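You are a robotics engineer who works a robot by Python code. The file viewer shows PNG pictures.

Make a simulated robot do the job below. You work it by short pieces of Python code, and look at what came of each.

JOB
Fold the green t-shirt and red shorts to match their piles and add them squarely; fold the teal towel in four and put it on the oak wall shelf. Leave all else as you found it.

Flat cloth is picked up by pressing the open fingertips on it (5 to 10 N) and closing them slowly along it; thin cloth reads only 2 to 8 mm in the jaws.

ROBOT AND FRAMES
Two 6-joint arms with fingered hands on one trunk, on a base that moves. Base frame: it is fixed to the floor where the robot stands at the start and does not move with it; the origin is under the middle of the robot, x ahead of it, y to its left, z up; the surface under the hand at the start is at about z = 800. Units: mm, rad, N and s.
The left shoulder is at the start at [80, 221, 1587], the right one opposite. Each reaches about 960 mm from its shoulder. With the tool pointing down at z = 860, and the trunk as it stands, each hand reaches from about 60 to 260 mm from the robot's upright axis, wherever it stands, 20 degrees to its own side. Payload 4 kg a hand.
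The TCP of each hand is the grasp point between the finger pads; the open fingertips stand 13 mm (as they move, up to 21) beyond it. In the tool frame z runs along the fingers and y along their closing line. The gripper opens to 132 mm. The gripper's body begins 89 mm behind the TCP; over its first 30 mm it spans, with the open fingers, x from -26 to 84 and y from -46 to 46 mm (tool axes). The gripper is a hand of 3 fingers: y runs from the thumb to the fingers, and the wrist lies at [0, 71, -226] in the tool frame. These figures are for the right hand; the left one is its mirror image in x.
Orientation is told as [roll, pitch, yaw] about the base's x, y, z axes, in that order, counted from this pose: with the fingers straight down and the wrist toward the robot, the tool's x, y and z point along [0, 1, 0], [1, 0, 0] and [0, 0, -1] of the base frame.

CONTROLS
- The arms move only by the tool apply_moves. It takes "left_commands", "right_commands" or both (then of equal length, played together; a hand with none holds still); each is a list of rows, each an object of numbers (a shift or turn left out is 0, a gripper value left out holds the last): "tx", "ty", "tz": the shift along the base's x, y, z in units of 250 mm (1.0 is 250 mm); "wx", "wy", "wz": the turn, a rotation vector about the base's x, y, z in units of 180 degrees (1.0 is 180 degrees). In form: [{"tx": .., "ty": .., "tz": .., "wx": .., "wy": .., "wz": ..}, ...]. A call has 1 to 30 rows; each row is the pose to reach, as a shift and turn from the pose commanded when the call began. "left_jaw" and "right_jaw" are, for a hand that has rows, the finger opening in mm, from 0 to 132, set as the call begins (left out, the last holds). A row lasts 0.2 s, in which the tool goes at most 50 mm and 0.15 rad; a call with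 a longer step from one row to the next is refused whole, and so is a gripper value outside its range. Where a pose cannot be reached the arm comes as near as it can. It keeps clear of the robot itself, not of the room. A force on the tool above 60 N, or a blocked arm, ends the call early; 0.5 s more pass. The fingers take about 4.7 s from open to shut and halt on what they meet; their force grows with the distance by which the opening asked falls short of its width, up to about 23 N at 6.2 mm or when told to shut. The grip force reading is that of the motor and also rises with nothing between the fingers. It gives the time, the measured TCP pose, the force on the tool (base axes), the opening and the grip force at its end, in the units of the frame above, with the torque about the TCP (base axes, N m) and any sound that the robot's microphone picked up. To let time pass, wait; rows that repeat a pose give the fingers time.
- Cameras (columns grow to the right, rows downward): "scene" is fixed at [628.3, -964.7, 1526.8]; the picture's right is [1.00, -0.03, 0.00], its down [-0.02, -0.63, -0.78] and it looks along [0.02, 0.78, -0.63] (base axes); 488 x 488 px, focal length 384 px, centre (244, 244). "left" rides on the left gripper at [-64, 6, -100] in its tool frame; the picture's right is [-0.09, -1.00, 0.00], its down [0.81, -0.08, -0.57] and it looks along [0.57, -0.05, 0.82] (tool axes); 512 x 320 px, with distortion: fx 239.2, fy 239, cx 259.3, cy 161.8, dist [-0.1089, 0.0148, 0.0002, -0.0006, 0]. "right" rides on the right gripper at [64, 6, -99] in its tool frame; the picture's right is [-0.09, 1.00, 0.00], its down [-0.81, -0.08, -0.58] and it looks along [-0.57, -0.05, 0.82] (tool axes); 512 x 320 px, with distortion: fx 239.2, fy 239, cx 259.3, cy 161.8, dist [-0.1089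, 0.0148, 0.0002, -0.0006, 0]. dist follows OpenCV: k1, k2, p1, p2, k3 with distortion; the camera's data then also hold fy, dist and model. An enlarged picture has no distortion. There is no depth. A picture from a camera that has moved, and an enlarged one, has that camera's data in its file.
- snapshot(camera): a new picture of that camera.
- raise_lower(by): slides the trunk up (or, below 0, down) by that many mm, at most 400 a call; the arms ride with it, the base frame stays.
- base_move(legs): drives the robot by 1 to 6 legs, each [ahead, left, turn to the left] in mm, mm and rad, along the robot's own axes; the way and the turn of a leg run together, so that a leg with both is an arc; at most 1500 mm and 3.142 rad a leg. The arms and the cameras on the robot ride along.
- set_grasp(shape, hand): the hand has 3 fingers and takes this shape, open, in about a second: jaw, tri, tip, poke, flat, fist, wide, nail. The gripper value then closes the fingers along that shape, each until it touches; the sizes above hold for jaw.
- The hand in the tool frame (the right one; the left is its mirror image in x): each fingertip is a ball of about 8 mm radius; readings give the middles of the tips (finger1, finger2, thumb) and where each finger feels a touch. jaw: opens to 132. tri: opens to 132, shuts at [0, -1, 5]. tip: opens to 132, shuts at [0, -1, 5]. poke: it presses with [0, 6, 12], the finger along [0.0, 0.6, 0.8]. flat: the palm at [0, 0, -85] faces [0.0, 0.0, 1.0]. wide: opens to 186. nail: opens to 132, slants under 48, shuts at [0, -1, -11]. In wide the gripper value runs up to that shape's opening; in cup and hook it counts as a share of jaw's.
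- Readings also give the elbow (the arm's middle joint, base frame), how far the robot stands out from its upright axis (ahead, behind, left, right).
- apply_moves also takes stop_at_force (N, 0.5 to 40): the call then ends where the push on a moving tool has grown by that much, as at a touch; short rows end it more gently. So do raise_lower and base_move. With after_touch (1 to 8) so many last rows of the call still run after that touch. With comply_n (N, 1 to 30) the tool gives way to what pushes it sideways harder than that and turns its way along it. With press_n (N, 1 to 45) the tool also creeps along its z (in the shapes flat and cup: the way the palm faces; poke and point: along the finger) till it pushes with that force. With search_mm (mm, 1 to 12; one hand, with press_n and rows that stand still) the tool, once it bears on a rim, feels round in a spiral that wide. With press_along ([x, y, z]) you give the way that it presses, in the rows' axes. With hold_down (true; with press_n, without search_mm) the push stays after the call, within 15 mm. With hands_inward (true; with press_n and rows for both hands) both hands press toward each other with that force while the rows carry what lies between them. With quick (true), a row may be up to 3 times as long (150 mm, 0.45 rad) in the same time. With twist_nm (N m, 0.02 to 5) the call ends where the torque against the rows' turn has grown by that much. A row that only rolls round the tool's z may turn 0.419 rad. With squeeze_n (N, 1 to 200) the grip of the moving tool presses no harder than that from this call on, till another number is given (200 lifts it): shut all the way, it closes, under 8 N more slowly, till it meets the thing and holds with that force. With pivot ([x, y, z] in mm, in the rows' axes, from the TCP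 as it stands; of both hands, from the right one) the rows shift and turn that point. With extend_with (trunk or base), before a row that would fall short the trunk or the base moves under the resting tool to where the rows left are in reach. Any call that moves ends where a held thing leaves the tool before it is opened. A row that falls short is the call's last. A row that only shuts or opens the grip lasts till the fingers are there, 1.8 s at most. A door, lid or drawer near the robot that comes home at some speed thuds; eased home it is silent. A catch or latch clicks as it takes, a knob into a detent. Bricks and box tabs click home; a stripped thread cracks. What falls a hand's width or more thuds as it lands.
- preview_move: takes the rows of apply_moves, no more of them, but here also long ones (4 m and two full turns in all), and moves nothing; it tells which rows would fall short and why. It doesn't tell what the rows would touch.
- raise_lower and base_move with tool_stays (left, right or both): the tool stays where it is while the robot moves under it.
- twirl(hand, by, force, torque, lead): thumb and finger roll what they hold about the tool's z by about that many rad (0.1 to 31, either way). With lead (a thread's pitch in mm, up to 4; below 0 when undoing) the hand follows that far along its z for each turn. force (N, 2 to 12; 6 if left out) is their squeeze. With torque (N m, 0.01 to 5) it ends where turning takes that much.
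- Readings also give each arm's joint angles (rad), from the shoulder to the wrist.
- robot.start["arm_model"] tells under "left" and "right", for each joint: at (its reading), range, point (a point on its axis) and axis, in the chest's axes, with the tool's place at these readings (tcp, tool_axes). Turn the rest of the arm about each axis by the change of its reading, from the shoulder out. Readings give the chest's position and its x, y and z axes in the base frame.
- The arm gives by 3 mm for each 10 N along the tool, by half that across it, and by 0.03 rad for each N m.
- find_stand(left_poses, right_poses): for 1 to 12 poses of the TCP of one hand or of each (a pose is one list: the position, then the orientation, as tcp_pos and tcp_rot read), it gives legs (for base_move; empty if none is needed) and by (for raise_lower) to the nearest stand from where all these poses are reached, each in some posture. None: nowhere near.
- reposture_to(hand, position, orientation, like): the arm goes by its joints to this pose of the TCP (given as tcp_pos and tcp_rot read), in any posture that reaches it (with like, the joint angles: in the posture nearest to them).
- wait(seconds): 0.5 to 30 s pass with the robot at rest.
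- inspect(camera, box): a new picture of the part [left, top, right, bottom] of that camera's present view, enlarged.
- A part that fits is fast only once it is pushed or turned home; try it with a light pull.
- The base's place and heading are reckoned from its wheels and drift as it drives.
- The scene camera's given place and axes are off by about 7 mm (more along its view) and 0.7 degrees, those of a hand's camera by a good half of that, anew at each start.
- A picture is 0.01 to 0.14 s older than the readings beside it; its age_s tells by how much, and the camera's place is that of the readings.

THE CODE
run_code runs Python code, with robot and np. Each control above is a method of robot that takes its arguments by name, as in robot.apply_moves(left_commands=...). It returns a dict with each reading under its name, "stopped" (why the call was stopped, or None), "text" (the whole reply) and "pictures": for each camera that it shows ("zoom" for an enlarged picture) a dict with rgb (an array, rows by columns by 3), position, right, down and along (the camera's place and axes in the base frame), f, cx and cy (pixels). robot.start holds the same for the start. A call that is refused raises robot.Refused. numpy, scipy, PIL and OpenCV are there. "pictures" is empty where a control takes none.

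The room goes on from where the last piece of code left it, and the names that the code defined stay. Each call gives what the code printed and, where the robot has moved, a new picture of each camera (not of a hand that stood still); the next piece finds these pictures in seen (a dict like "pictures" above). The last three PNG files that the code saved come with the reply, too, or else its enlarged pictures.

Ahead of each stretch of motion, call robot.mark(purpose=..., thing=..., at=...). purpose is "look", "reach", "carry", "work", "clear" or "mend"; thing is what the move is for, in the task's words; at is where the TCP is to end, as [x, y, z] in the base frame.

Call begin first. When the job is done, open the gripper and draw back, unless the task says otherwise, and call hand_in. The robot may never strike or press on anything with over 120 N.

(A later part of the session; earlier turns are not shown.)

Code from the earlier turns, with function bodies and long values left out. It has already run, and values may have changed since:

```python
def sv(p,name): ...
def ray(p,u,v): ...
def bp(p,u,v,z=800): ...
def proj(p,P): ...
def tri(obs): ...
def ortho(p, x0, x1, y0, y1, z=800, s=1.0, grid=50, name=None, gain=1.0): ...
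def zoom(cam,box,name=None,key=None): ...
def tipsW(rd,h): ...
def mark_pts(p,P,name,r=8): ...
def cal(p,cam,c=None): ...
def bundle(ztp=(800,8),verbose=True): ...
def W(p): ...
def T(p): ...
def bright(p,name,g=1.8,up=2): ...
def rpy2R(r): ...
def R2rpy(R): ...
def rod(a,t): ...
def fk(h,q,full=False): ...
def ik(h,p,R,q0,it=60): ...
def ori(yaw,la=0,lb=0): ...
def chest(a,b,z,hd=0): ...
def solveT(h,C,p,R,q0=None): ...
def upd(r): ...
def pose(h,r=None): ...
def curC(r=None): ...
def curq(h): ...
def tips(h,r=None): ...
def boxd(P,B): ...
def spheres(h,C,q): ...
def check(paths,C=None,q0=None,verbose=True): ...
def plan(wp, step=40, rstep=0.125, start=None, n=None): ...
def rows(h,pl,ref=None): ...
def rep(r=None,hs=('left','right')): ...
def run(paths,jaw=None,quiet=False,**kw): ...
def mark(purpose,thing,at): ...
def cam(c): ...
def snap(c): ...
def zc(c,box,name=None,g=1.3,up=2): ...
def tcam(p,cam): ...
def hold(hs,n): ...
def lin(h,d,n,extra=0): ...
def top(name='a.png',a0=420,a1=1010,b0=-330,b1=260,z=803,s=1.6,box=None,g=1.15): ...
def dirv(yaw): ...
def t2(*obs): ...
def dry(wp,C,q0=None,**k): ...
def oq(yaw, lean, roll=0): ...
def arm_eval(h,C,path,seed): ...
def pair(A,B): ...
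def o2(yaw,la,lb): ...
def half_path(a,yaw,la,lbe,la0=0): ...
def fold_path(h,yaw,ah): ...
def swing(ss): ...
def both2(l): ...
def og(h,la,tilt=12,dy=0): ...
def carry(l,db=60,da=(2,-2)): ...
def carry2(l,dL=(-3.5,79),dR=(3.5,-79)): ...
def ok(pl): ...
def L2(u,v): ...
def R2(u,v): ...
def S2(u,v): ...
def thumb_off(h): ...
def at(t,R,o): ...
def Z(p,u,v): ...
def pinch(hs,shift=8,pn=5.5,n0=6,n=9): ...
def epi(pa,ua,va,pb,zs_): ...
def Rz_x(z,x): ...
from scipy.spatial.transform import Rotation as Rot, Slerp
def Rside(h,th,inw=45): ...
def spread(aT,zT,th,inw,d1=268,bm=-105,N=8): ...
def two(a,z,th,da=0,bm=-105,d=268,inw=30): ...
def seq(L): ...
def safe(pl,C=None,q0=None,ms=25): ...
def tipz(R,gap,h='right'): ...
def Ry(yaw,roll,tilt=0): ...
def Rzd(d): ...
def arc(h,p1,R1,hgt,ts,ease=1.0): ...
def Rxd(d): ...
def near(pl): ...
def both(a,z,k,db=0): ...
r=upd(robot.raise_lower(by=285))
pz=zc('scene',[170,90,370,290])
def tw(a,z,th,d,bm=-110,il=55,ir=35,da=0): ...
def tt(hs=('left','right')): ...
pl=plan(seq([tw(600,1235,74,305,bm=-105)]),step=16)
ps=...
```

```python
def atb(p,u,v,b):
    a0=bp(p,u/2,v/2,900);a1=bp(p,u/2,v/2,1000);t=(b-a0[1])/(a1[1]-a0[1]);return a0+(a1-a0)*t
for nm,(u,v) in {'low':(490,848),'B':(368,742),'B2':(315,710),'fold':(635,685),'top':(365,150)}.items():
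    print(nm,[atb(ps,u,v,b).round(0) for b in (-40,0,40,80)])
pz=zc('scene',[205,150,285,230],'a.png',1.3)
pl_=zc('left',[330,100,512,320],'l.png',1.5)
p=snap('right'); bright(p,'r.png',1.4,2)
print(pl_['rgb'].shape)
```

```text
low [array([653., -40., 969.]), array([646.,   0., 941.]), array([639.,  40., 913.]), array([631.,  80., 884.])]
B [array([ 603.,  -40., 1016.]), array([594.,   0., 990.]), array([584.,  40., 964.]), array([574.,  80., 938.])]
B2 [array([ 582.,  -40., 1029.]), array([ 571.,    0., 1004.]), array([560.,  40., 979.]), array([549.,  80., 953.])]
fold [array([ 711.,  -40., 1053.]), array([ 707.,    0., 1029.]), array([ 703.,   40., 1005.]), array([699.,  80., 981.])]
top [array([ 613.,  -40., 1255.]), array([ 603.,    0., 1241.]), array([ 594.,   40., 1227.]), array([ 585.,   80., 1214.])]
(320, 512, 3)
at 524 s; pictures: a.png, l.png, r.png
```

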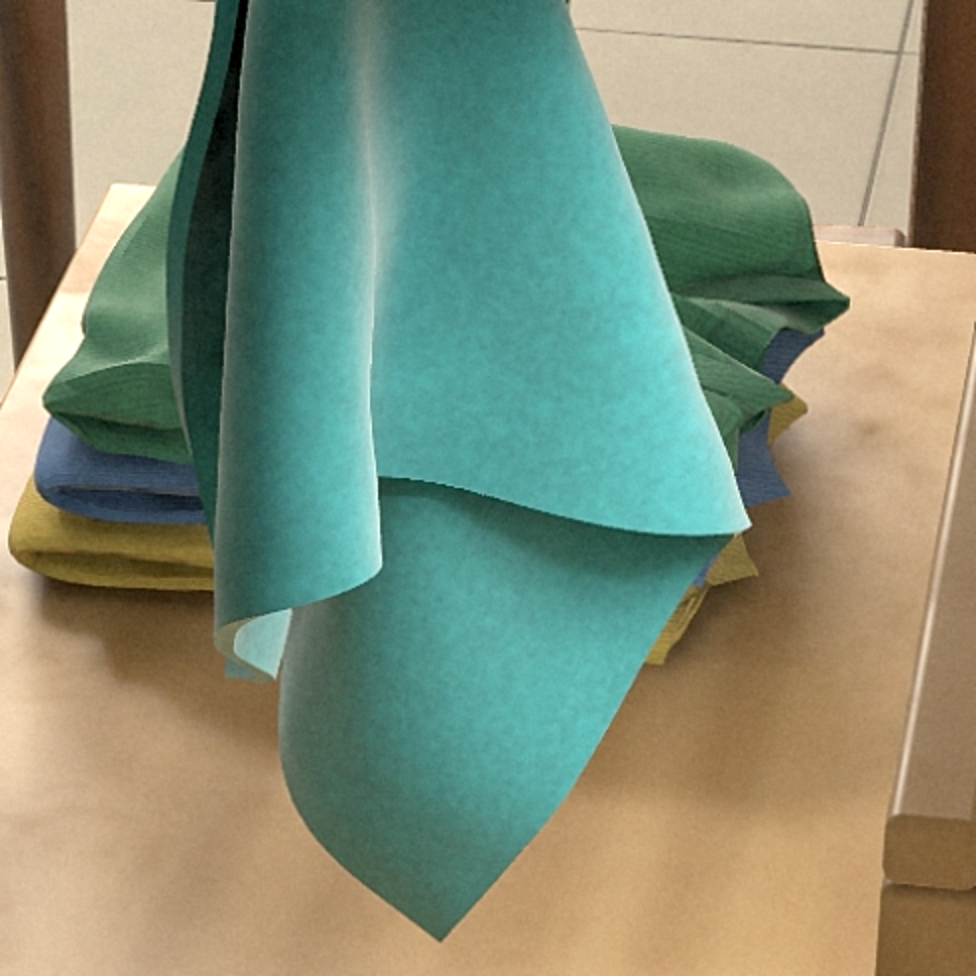

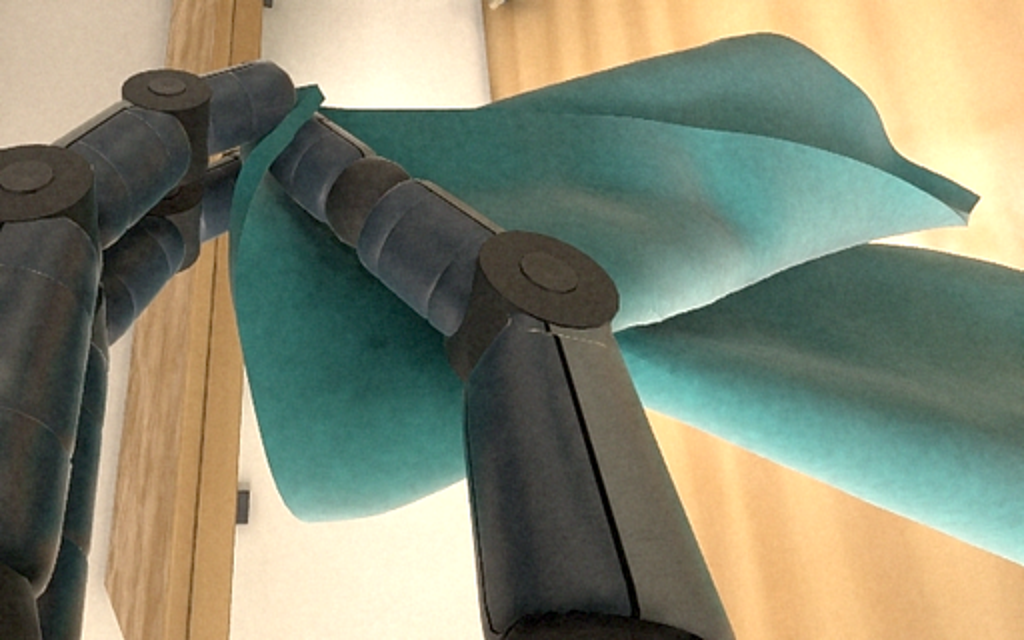

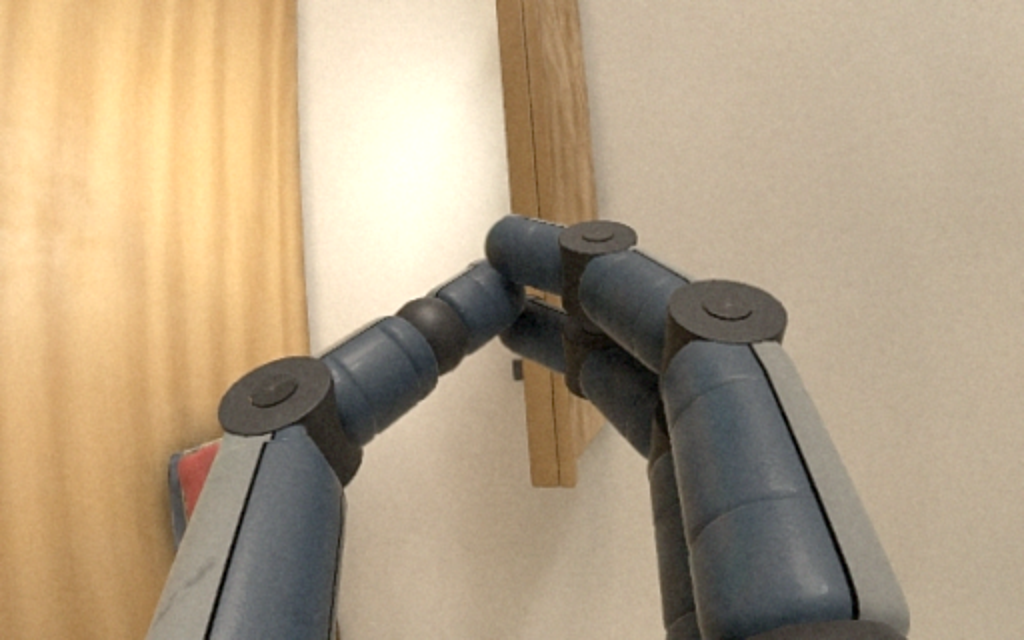

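```python
pz=zc('scene',[205,150,285,230],'a.png',1.3)
pl_=zc('left',[330,100,512,320],'l.png',1.5)
print(tri([Z(pz,250,678),Z(pl_,972,210)]))
rep()
```

```text
(array([599.8,  20.2, 965.1]), [2.4, 2.4])
t 519.1 stopped None chest [ 138.  -93. 1586.] []
  left [ 600.3   48.1 1236.2] yaw 0 z [ 0.55 -0.82 -0.16] F [ 1.1 -1.1  1.6] gap 0.0 gf 22.8 tipz [1241.9 1237.5 1228.5] {}
  right [ 600.1 -256.9 1237. ] yaw 0 z [ 0.79  0.58 -0.22] F [ 2.6 -1.4  0.4] gap 0.0 gf 3.0 tipz [1240.4 1238.4 1232.6] {}
at 526 s; pictures: a.png, l.png
```

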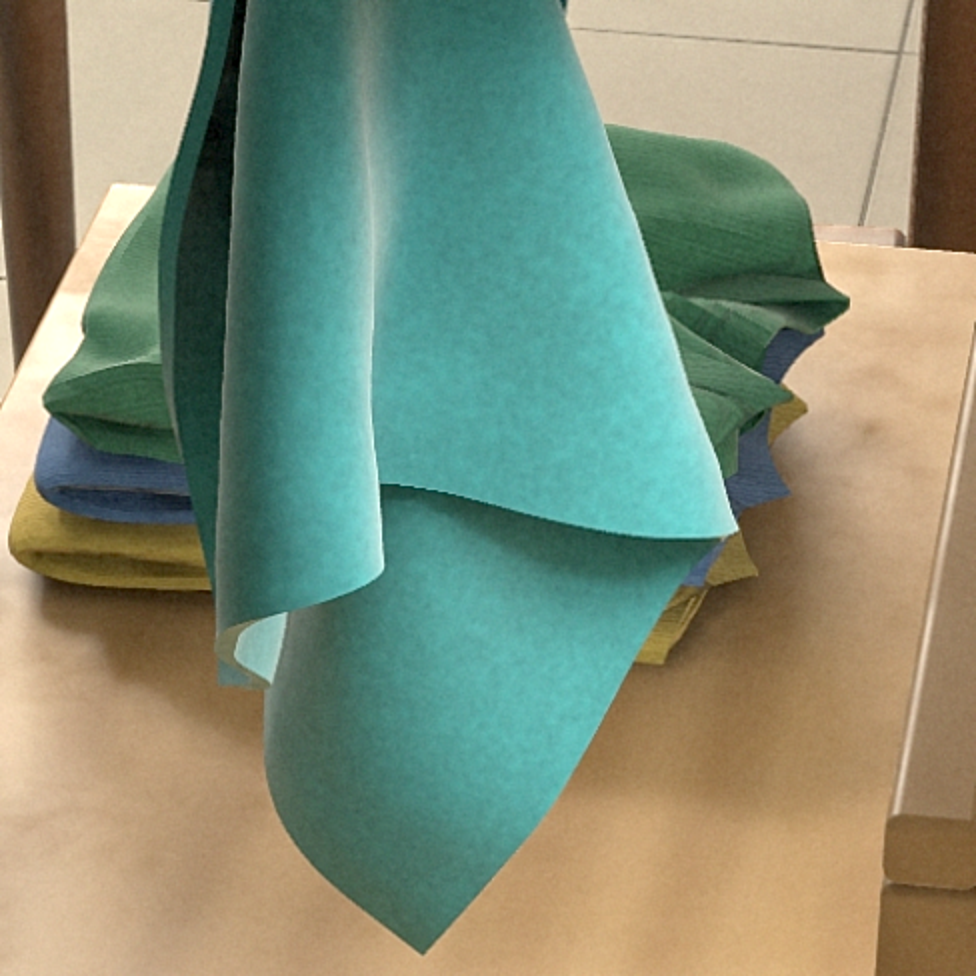

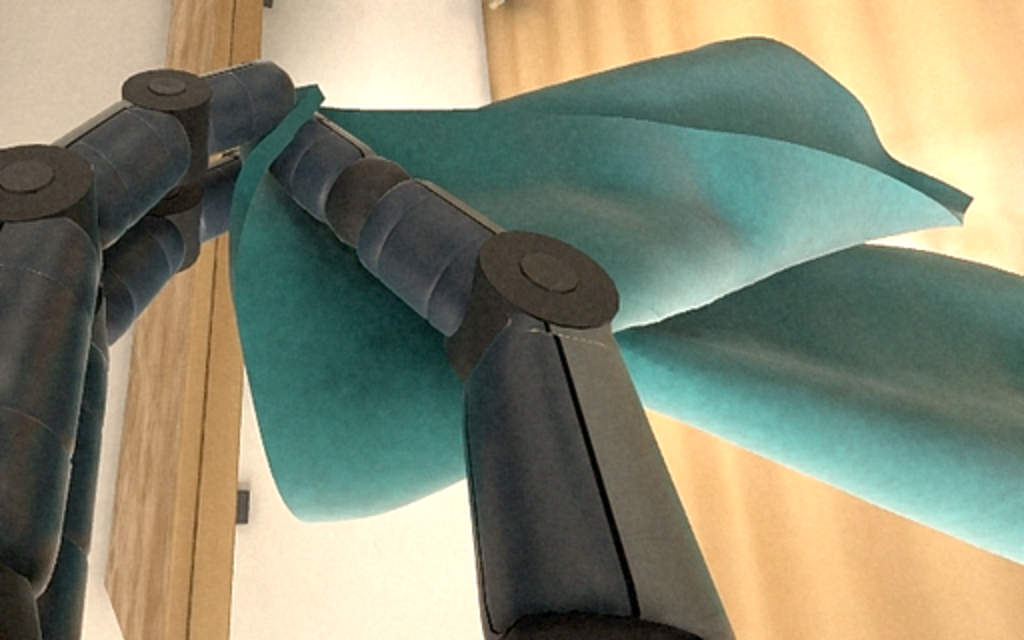

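```python
def match(pa,ptsa,pb,ptsb,ns=40):
    # for each point in a, the nearest point of polyline b
    B=np.array(ptsb,float);Bs=np.concatenate([np.linspace(B[i],B[i+1],ns) for i in range(len(B)-1)])
    for u,v in ptsa:
        res=[tri([Z(pa,u,v),Z(pb,x,y)]) for x,y in Bs]; e=np.array([r[1][0] for r in res])
        idx=[i for i in range(len(e)) if (i==0 or e[i]<e[i-1]) and (i==len(e)-1 or e[i]<=e[i+1]) and e[i]<4]
        print((u,v),[(Bs[i].round().tolist(),res[i][0].round().tolist(),e[i]) for i in idx[:1]+idx[-1:]])
print('B',tri([Z(pz,243,686),Z(pl_,967,210)]))
print('BC');match(pl_,[(930,182),(888,158),(860,110),(810,62),(765,38)],pz,[(255,686),(235,665),(222,645),(245,622),(290,612),(340,595),(380,575)])
print('AB');match(pl_,[(900,185),(850,160),(750,135),(650,118)],pz,[(230,686),(215,600),(195,510),(172,420),(165,300),(180,170),(212,0)])
```

```text
B (array([599.9,  19.2, 964.2]), [0.9, 0.9])
BC
(930, 182) [([255.0, 686.0], [604.0, 8.0, 971.0], np.float64(1.4)), ([227.0, 640.0], [600.0, 11.0, 982.0], np.float64(0.0))]
(888, 158) [([255.0, 686.0], [609.0, -2.0, 979.0], np.float64(0.3)), ([239.0, 628.0], [604.0, 1.0, 991.0], np.float64(0.0))]
(860, 110) [([255.0, 686.0], [610.0, -20.0, 990.0], np.float64(2.0)), ([222.0, 646.0], [605.0, -17.0, 998.0], np.float64(0.0))]
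(810, 62) [([255.0, 686.0], [615.0, -40.0, 1003.0], np.float64(2.1)), ([223.0, 647.0], [610.0, -37.0, 1011.0], np.float64(0.2))]
(765, 38) [([255.0, 686.0], [620.0, -53.0, 1013.0], np.float64(0.0)), ([237.0, 630.0], [616.0, -48.0, 1023.0], np.float64(0.0))]
AB
(900, 185) [([223.0, 649.0], [603.0, 9.0, 983.0], np.float64(3.9)), ([169.0, 374.0], [586.0, 25.0, 1038.0], np.float64(0.0))]
(850, 160) [([184.0, 466.0], [596.0, 9.0, 1027.0], np.float64(3.9)), ([165.0, 300.0], [587.0, 20.0, 1058.0], np.float64(0.0))]
(750, 135) [([180.0, 170.0], [593.0, 16.0, 1090.0], np.float64(0.3)), ([181.0, 166.0], [593.0, 16.0, 1091.0], np.float64(0.1))]
(650, 118) [([206.0, 31.0], [600.0, 14.0, 1122.0], np.float64(0.0)), ([206.0, 31.0], [600.0, 14.0, 1122.0], np.float64(0.0))]
at 526 s; pictures: none, as the robot has not moved
```

```python
def Rh(yaw,up,roll=0):
    z=np.array([np.cos(np.radians(yaw))*np.cos(np.radians(up)),np.sin(np.radians(yaw))*np.cos(np.radians(up)),np.sin(np.radians(up))])
    y=np.array([np.sin(np.radians(yaw)),-np.cos(np.radians(yaw)),0]); x=np.cross(y,z)
    return np.stack([x,y,z],1)@Rot.from_euler('z',roll,degrees=True).as_matrix()
for lz,il,yw,up in [(1330,30,25,10),(1350,25,35,10),(1350,25,35,20)]:
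    Bp=np.array([632,-36,lz-272.]); Rr=Rh(yw,up)
    pl=plan({'left':[([620,-10,lz],Rside('left',80,il))],'right':[(Bp+[0,0,20]-85*Rr[:,2],Rr)]},step=30)
    print(near(pl)); safe(pl)
```

```text
(180, 'camtop', 'camtop', 9)
left bad [(13, np.float64(0.02))] shelf 154.0 @ 0 table 334.0 elbow 2.24 2.57 j5 0.78 j6 1.72 1.9 j7 0.83
right bad [] shelf 160.0 @ 0 table 152.0 elbow 1.43 2.37 j5 2.23 j6 0.92 1.71 j7 0.91
  between arms 195 @ 9
['left hand would fall short: row 13, 14 (row 13: joint 3 at its end (1 is at the shoulder); short by 6.0 mm and 0.017 rad; no clear posture reaches the last pose from here; it does with the base 0.0 mm ahead and 100.0 to the left; it does with the tool turned by [-0.175, -0.192, 0.017] rad about the base axes; with extend_with the robot looks for a place from which the rows are in reach)']
NOT SAFE 14
(187, 'camtop', 'camtop', 9)
left bad [(10, np.float64(0.03)), (11, np.float64(0.07)), (12, np.float64(0.11)), (13, np.float64(0.13))] shelf 154.0 @ 0 table 334.0 elbow 2.25 2.57 j5 0.78 j6 1.75 1.9 j7 0.82
right bad [] shelf 160.0 @ 0 table 172.0 elbow 1.48 2.37 j5 1.9 j6 1.22 1.72 j7 0.63
  between arms 202 @ 10
['left hand would fall short: row 11, 12, 13, 14 (row 11: joint 3 at its end (1 is at the shoulder); short by 10.0 mm and 0.035 rad; no clear posture reaches the last pose from here; it does with the base 0.0 mm ahead and 100.0 to the left; it does with the tool turned by [-0.14, -0.14, -0.175] rad about the base axes; with extend_with the robot looks for a place from which the rows are in reach)']
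NOT SAFE 14
(197, 'th', 'f', 7)
left bad [(10, np.float64(0.03)), (11, np.float64(0.07)), (12, np.float64(0.11)), (13, np.float64(0.13))] shelf 154.0 @ 0 table 334.0 elbow 2.25 2.57 j5 0.78 j6 1.75 1.9 j7 0.82
right bad [] shelf 159.0 @ 0 table 120.0 elbow 1.2 2.37 j5 2.06 j6 1.34 1.72 j7 0.93
  between arms 212 @ 7
['left hand would fall short: row 11, 12, 13, 14 (row 11: joint 3 at its end (1 is at the shoulder); short by 10.0 mm and 0.035 rad; no clear posture reaches the last pose from here; it does with the base 0.0 mm ahead and 100.0 to the left; it does with the tool turned by [-0.14, -0.14, -0.175] rad about the base axes; with extend_with the robot looks for a place from which the rows are in reach)']
NOT SAFE 14
at 526 s; pictures: scene
```

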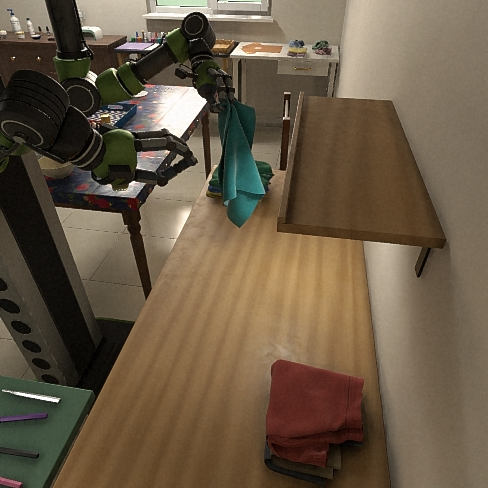

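```python
Bp=np.array([639,-17,1033.]); Rr=Rh(28,10)
pl=plan({'left':[([630,10,1305],Rside('left',76,35))],'right':[(Bp+[0,0,20]-90*Rr[:,2],Rr)]},step=30)
print(near(pl))
if safe(pl):
    mark('mend','teal towel',Bp+[0,0,20])
    run(pl,jaw={'right':50})
    upd(robot.wait(seconds=1.5))
    pz=zc('scene',[200,110,310,220],'a.png',1.3)
    pr=snap('right'); bright(pr,'r.png',1.4,2)
```

```text
(192, 'th', 'f', 7)
left bad [] shelf 151.0 @ 5 table 334.0 elbow 2.23 2.48 j5 0.79 j6 1.79 1.91 j7 0.83
right bad [] shelf 160.0 @ 0 table 126.0 elbow 1.28 2.37 j5 2.21 j6 1.0 1.71 j7 0.94
  between arms 206 @ 7
SAFE 14
t 529.4 stopped None chest [ 138.  -93. 1586.] []
  left [ 630.6    9.7 1304.5] yaw 0 z [ 0.79 -0.57 -0.2 ] F [-0.   0.1  1.2] gap 0.0 gf 22.8 tipz [1309.  1306.7 1296.7] {}
  right [ 560.5  -59.2 1037.5] yaw -62 z [0.87 0.46 0.17] F [ 3.3 -1.4  0.5] gap 50.0 gf 0.1 tipz [1049.8 1026.4 1038.6] {}
at 531 s; pictures: scene, right, left, a.png, r.png
```

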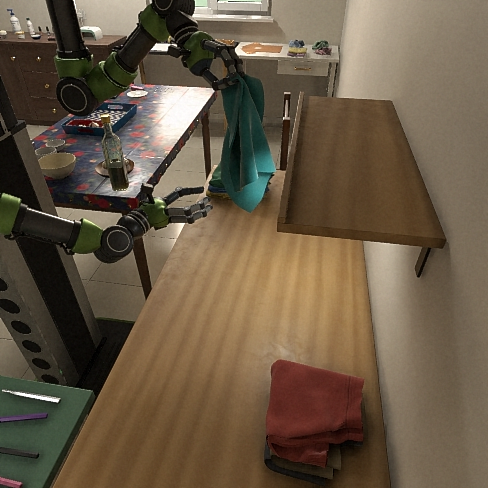

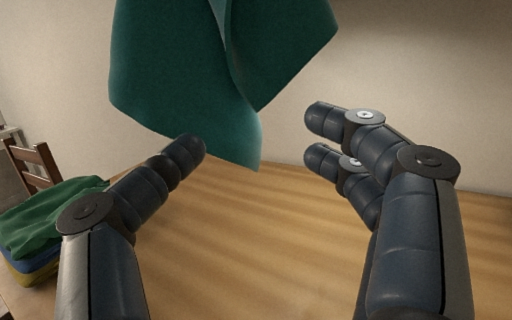

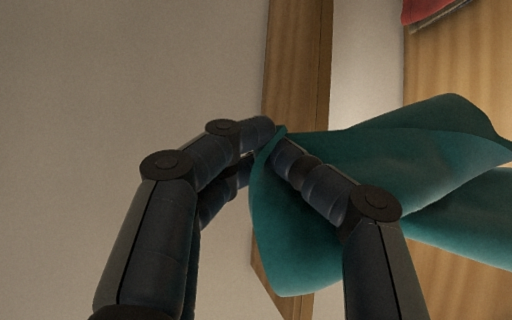

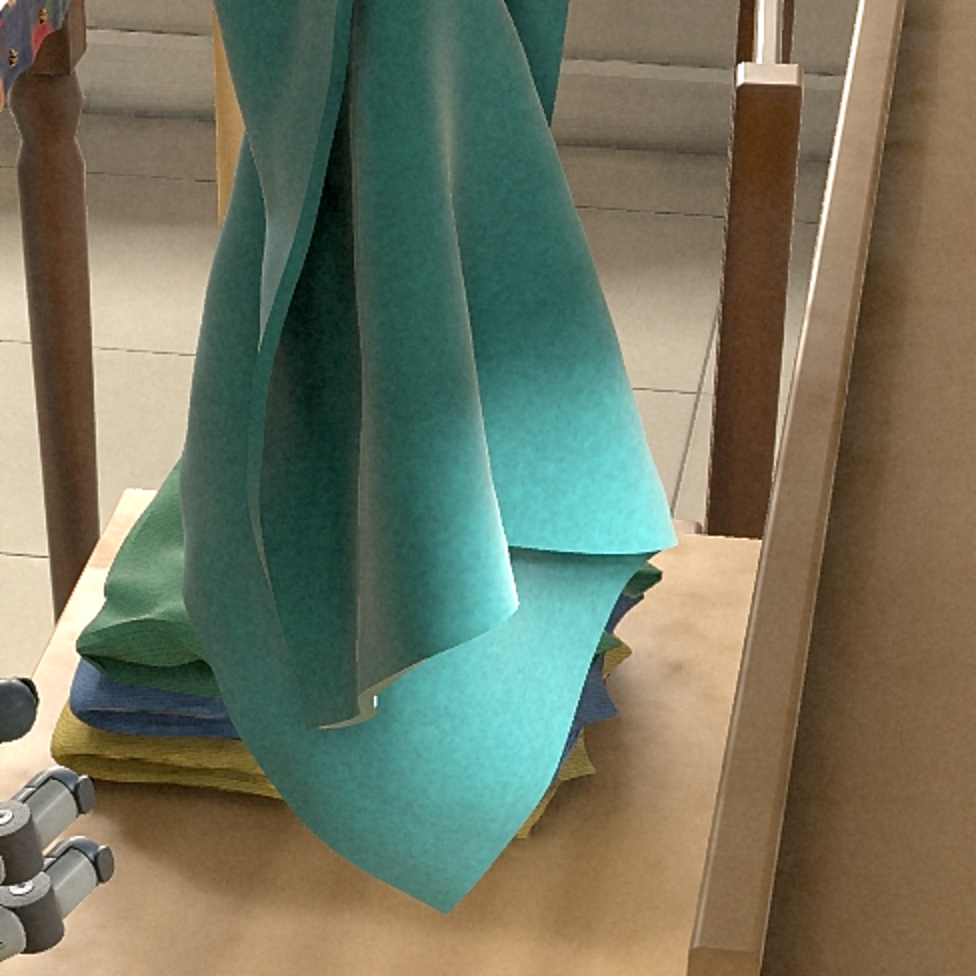

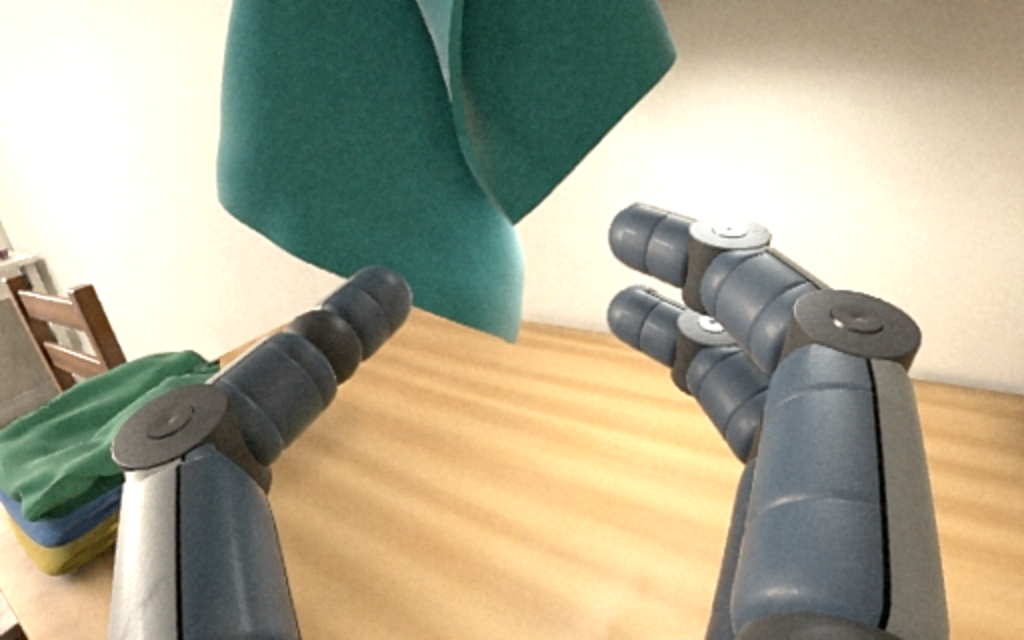

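```python
pz=zc('scene',[200,110,310,220],'a.png',1.3)
pr=zc('right',[150,0,370,180],'r.png',2.2)
print(pr['rgb'].shape)
```

```text
(320, 512, 3)
at 531 s; pictures: a.png, r.png
```

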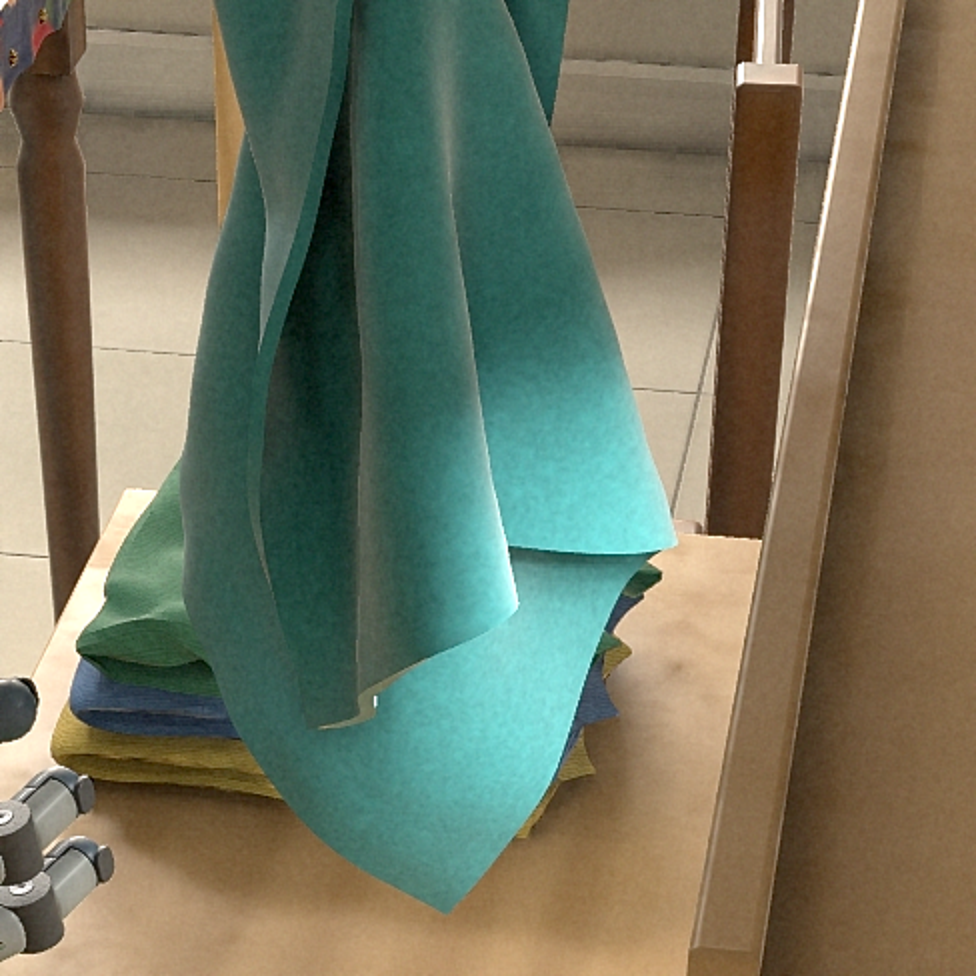

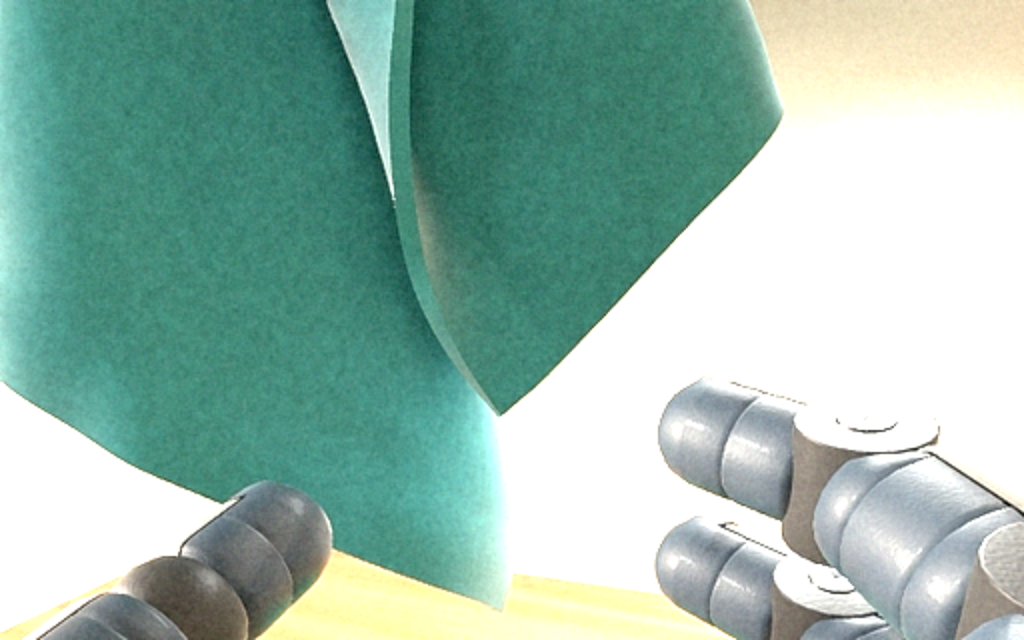

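```python
print('B',tri([Z(pz,318,728),Z(pr,501,413)]))
print('low',tri([Z(pz,447,912),Z(pr,503,609)]))
print('roll',tri([Z(pz,518,606),Z(pr,783,118)]))
print('BC');match(pr,[(550,372),(600,322),(660,255),(730,182)],pz,[(318,728),(365,718),(372,700),(400,672),(460,640),(518,606)])
print('AB');match(pr,[(465,372),(430,310),(405,230),(400,120),(403,10)],pz,[(318,728),(290,660),(265,580),(255,470),(262,370),(300,240),(340,50)])
pl_=snap('left')
```

```text
B (array([ 638. ,  -15.4, 1034. ]), [1.3, 1.3])
low (array([671.2,  11.3, 957. ]), [0.6, 0.6])
roll (array([ 700.4,  -65.6, 1099.5]), [3.8, 3.8])
BC
(550, 372) [([318.0, 728.0], [641.0, -29.0, 1043.0], np.float64(2.0)), ([367.0, 713.0], [653.0, -22.0, 1042.0], np.float64(0.0))]
(600, 322) [([318.0, 728.0], [643.0, -42.0, 1053.0], np.float64(3.5)), ([371.0, 701.0], [657.0, -35.0, 1054.0], np.float64(0.0))]
(660, 255) [([367.0, 712.0], [658.0, -52.0, 1065.0], np.float64(3.9)), ([390.0, 682.0], [664.0, -48.0, 1068.0], np.float64(0.0))]
(730, 182) [([379.0, 693.0], [664.0, -66.0, 1080.0], np.float64(3.5)), ([417.0, 663.0], [674.0, -62.0, 1083.0], np.float64(0.0))]
AB
(465, 372) [([295.0, 672.0], [631.0, -10.0, 1047.0], np.float64(0.1)), ([295.0, 672.0], [631.0, -10.0, 1047.0], np.float64(0.1))]
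(430, 310) [([276.0, 615.0], [625.0, -6.0, 1062.0], np.float64(0.1)), ([276.0, 615.0], [625.0, -6.0, 1062.0], np.float64(0.1))]
(405, 230) [([265.0, 580.0], [622.0, -6.0, 1077.0], np.float64(3.4)), ([263.0, 555.0], [621.0, -4.0, 1080.0], np.float64(0.0))]
(400, 120) [([257.0, 490.0], [621.0, -7.0, 1100.0], np.float64(0.1)), ([257.0, 490.0], [621.0, -7.0, 1100.0], np.float64(0.1))]
(403, 10) [([258.0, 434.0], [622.0, -10.0, 1119.0], np.float64(0.1)), ([258.0, 434.0], [622.0, -10.0, 1119.0], np.float64(0.1))]
at 531 s; pictures: none, as the robot has not moved
```

```python
print('CD');match(pr,[(5,383),(130,462),(330,548)],pz,[(185,610),(230,720),(270,785),(320,840),(447,912)])
print(tri([Z(pz,676,545),Z(pr,600,100)]))
G=np.array([637,-18,1057.])
for yw,up in [(5,15),(0,15),(-5,12)]:
    Rr=Rh(yw,up)
    pl=plan({'right':[(G-45*Rr[:,2],Rr),(G,Rr)]},step=20)
    print(near(pl)); safe(pl)
```

```text
CD
(5, 383) []
(130, 462) []
(330, 548) [([230.0, 720.0], [604.0, 21.0, 1008.0], np.float64(1.7)), ([237.0, 732.0], [606.0, 22.0, 1006.0], np.float64(0.1))]
(array([ 733.1,   -8.9, 1102.8]), [7.9, 7.9])
(152, 'thk', 'camtop', 6)
right bad [(2, np.float64(0.17)), (3, np.float64(0.52)), (4, np.float64(0.45)), (5, np.float64(0.35)), (6, np.float64(0.31))] shelf 187.0 @ 6 table 102.0 elbow 1.03 1.26 j5 2.86 j6 0.77 0.91 j7 1.84
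  between arms 181 @ 6
['right hand would fall short: row 3, 4, 5, 6, 7 (row 3: joint 4 at its end (1 is at the shoulder); short by 6.0 mm and 0.052 rad; another posture of the arm reaches the last pose; with extend_with the robot looks for a place from which the rows are in reach)']
NOT SAFE 7
(149, 'thk', 'camtop', 7)
right bad [(2, np.float64(0.18)), (3, np.float64(0.56)), (4, np.float64(0.82)), (5, np.float64(0.74)), (6, np.float64(0.65)), (7, np.float64(0.6))] shelf 216.0 @ 7 table 86.0 elbow 0.93 1.26 j5 2.86 j6 0.76 0.95 j7 2.0
  between arms 164 @ 4
['right hand would fall short: row 3, 4, 5, 6, 7, 8 (row 3: joint 4 at its end (1 is at the shoulder); short by 7.0 mm and 0.052 rad; another posture of the arm reaches the last pose; with extend_with the robot looks for a place from which the rows are in reach)']
NOT SAFE 8
(138, 'thk', 'camtop', 8)
right bad [(2, np.float64(0.19)), (3, np.float64(0.61)), (4, np.float64(0.95)), (5, np.float64(1.16)), (6, np.float64(1.08)), (7, np.float64(0.98)), (8, np.float64(0.93))] shelf 238.0 @ 1 table 74.0 elbow 0.87 1.27 j5 2.86 j6 0.71 1.03 j7 2.12
  between arms 136 @ 5
['right hand would fall short: row 3, 4, 5, 6, 7, 8, 9 (row 3: joint 4 at its end (1 is at the shoulder); short by 6.0 mm and 0.052 rad; another posture of the arm reaches the last pose; with extend_with the robot looks for a place from which the rows are in reach)']
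NOT SAFE 9
at 531 s; pictures: scene
```

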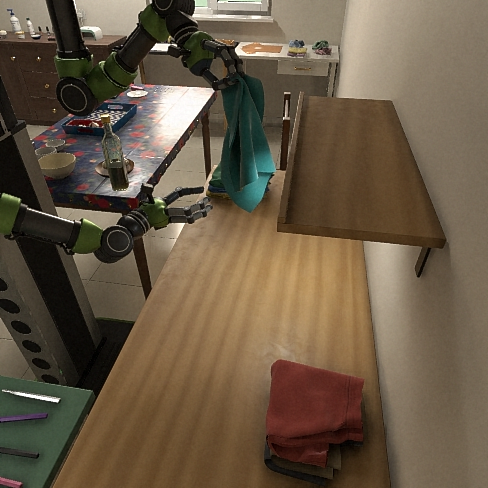

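```python
for yw,up in [(20,12),(16,12),(12,12),(16,18),(12,20)]:
    Rr=Rh(yw,up)
    pl=plan({'right':[(G-45*Rr[:,2],Rr),(G,Rr)]},step=20)
    print(yw,up); safe(pl)
```

```text
20 12
right bad [] shelf 169.0 @ 5 table 127.0 elbow 1.16 1.27 j5 2.52 j6 0.82 0.95 j7 1.18
  between arms 185 @ 5
SAFE 6
16 12
right bad [] shelf 170.0 @ 5 table 127.0 elbow 1.16 1.27 j5 2.71 j6 0.75 0.93 j7 1.33
  between arms 182 @ 5
SAFE 6
12 12
right bad [(2, np.float64(0.06)), (3, np.float64(0.01))] shelf 170.0 @ 5 table 127.0 elbow 1.16 1.27 j5 2.86 j6 0.7 0.91 j7 1.51
  between arms 180 @ 5
['right hand would fall short: row 3 (row 3: joint 4 at its end (1 is at the shoulder); short by 3.0 mm and 0.035 rad; another posture of the arm reaches the last pose; with extend_with the robot looks for a place from which the rows are in reach)']
NOT SAFE 6
16 18
right bad [] shelf 170.0 @ 5 table 102.0 elbow 1.01 1.23 j5 2.75 j6 0.91 0.96 j7 1.45
  between arms 195 @ 5
SAFE 6
12 20
right bad [(3, np.float64(0.06)), (4, np.float64(0.02))] shelf 171.0 @ 6 table 93.0 elbow 0.95 1.23 j5 2.86 j6 0.92 0.96 j7 1.61
  between arms 196 @ 6
['right hand would fall short: row 4 (row 4: joint 4 at its end (1 is at the shoulder); short by 5.0 mm and 0.035 rad; another posture of the arm reaches the last pose; with extend_with the robot looks for a place from which the rows are in reach)']
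NOT SAFE 7
at 531 s; pictures: scene
```

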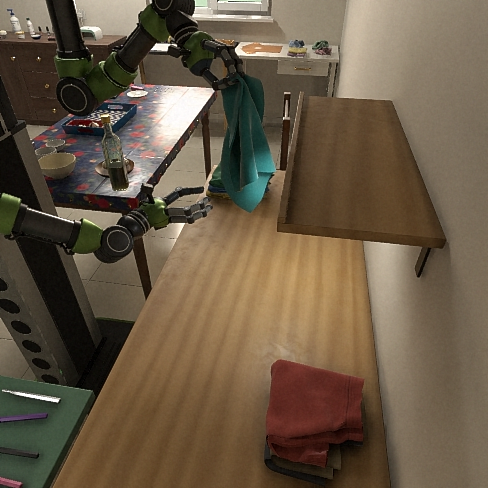

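```python
G=np.array([638,-18,1055.]); Rr=Rh(16,16)
pl=plan({'right':[(G-45*Rr[:,2],Rr),(G,Rr)]},step=16)
if safe(pl):
    mark('mend','teal towel',G)
    run(pl,jaw={'right':38})
    pz=zc('scene',[200,150,280,230],'a.png',1.3)
    pr=zc('right',[150,40,370,200],'r.png',2.0)
```

```text
right bad [] shelf 171.0 @ 7 table 108.0 elbow 1.05 1.25 j5 2.74 j6 0.86 0.97 j7 1.42
  between arms 192 @ 7
SAFE 8
t 533.2 stopped None chest [ 138.  -92. 1586.] []
  right [ 638.1  -17.3 1055.4] yaw -74 z [0.92 0.27 0.28] F [ 2.8 -1.5  0.1] gap 38.2 gf 0.1 tipz [1068.6 1045.2 1056.8] {}
at 534 s; pictures: scene, right, a.png, r.png
```

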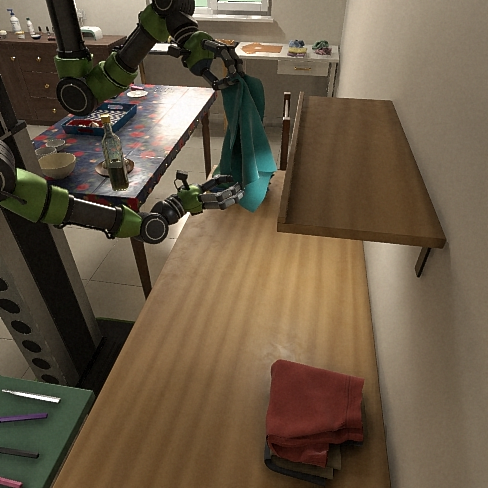

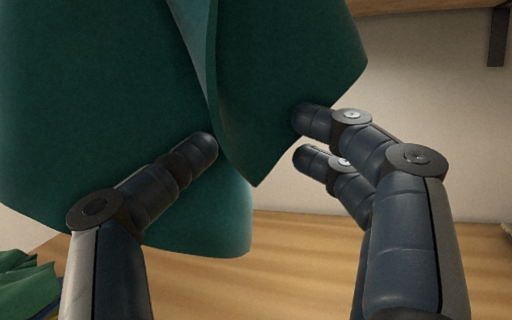

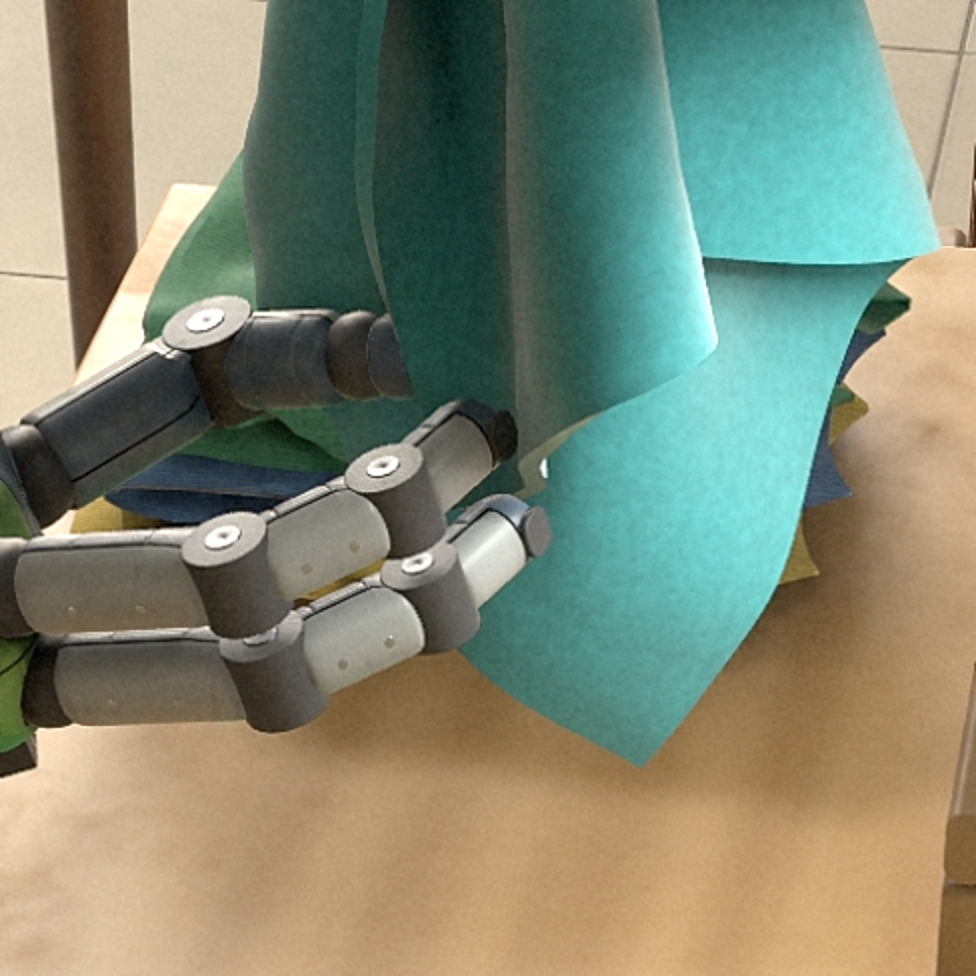

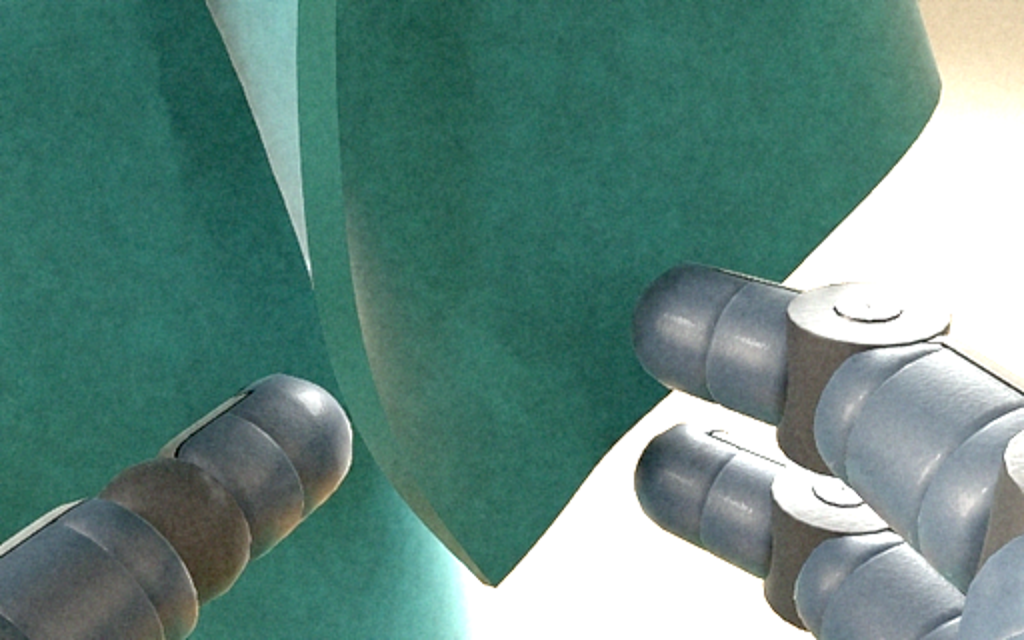

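```python
p,R=pose('right')
pl={'right':[(p+(R[:,2]*3+np.array([0,0,3.]))*min(1,(i+1)/3),R) for i in range(8)]}
run(pl,jaw={'right':0}); tt()
pz=zc('scene',[200,150,280,230],'a.png',1.3)
pr=zc('right',[150,40,370,200],'r.png',2.0)
```

```text
t 536.3 stopped None chest [ 138.  -92. 1586.] []
  right [ 640.6  -16.5 1058.8] yaw -74 z [0.92 0.27 0.28] F [ 2.5 -1.4  0.4] gap 0.0 gf 22.5 tipz [1072.3 1048.2 1059.8] {}
left tips tool [[-11.9, 3.9, 4.8], [11.9, 5.2, 6.0], [1.0, -7.1, 4.0]]
right tips tool [[12.3, 6.4, 6.1], [-12.5, 5.0, 5.4], [-0.4, -10.5, 4.9]]
at 537 s; pictures: scene, right, a.png, r.png
```

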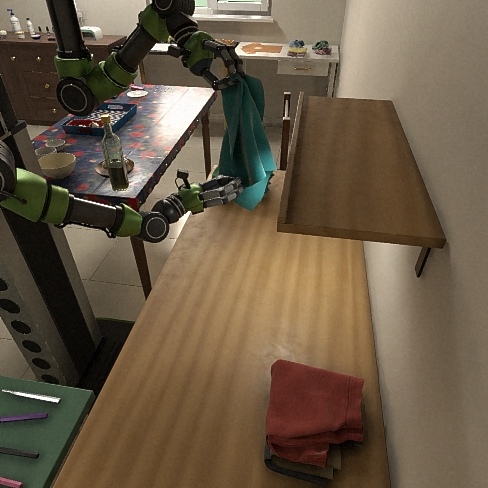

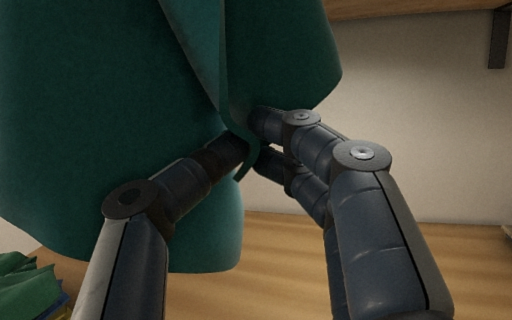

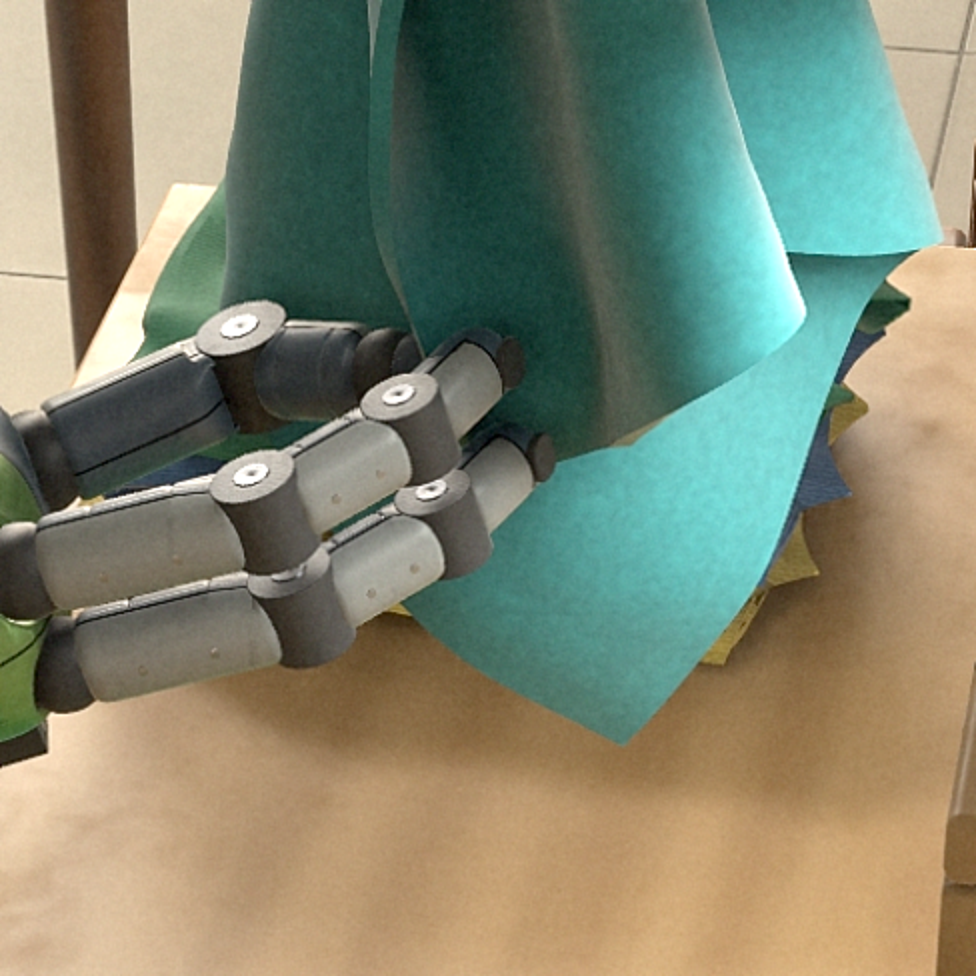

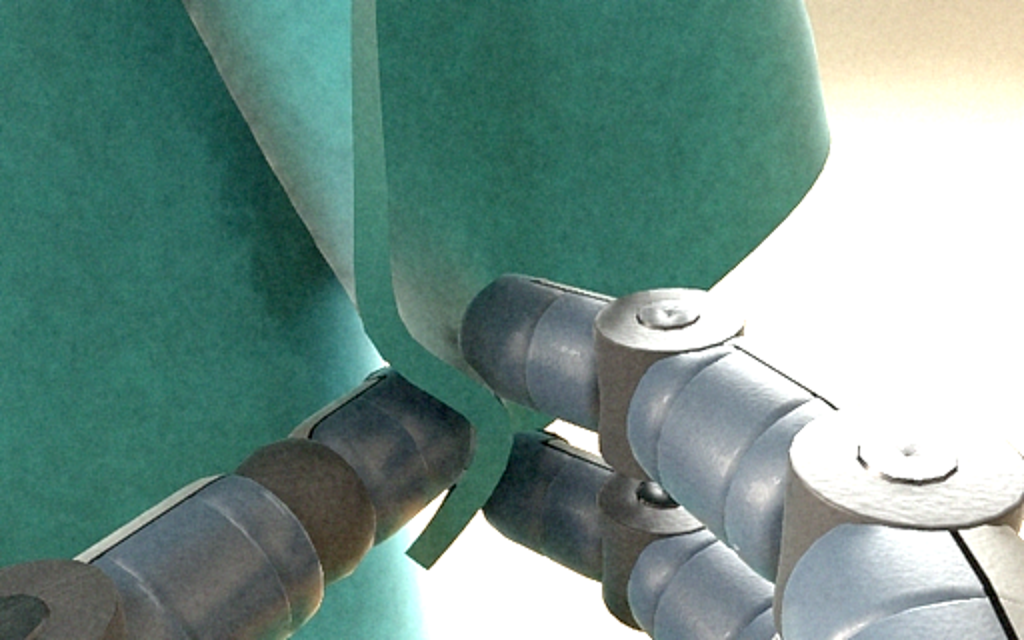

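```python
e=tw(590,1215,74,258,bm=-105,il=50,ir=18)
st={h:pose(h) for h in ('left','right')}
def sl(A,B,t): return Slerp([0,1],Rot.from_matrix([A,B]))(t).as_matrix()
mid={'left':(np.array([612,17,1262.]),sl(st['left'][1],e['left'][1],.5)),'right':(np.array([615,-152,1090.]),sl(st['right'][1],e['right'][1],.5))}
pl=plan(seq([mid,e]),step=25)
print(near(pl),np.round([np.linalg.norm(a[0]-b[0]) for a,b in zip(pl['left'],pl['right'])]))
if safe(pl):
    mark('work','teal towel',e['right'][0])
    run(pl); tt()
    ps=zc('scene',[160,80,330,250],'a.png',1.4)
```

```text
(161, 'thk', 'camtop', 0) [245. 243. 241. 240. 240. 240. 241. 242. 242. 241. 242. 244. 248. 254.
 258.]
left bad [] shelf 152.0 @ 5 table 334.0 elbow 2.27 2.47 j5 0.71 j6 1.76 1.79 j7 0.8
right bad [] shelf 161.0 @ 10 table 133.0 elbow 1.15 2.48 j5 2.53 j6 0.71 1.42 j7 1.25
  between arms 187 @ 0
SAFE 15
t 540.7 stopped None chest [ 137.  -93. 1586.] []
  left [ 589.    20.8 1215.8] yaw 0 z [ 0.61 -0.77 -0.18] F [ 1.3 -8.3  2.3] gap 0.0 gf 23.6 tipz [1221.2 1217.2 1208.1] {}
  right [ 589.4 -233.1 1215.6] yaw 0 z [ 0.91  0.31 -0.26] F [ 2.5  6.5 -0.6] gap 0.0 gf 22.6 tipz [1219.8 1216.  1204.8] {}
left tips tool [[-11.9, 3.9, 4.8], [11.9, 5.2, 6.0], [1.0, -7.1, 4.0]]
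right tips tool [[11.0, 5.0, 6.1], [-11.6, 2.8, 5.2], [-0.2, -10.0, 4.5]]
at 541 s; pictures: scene, right, left, a.png
```

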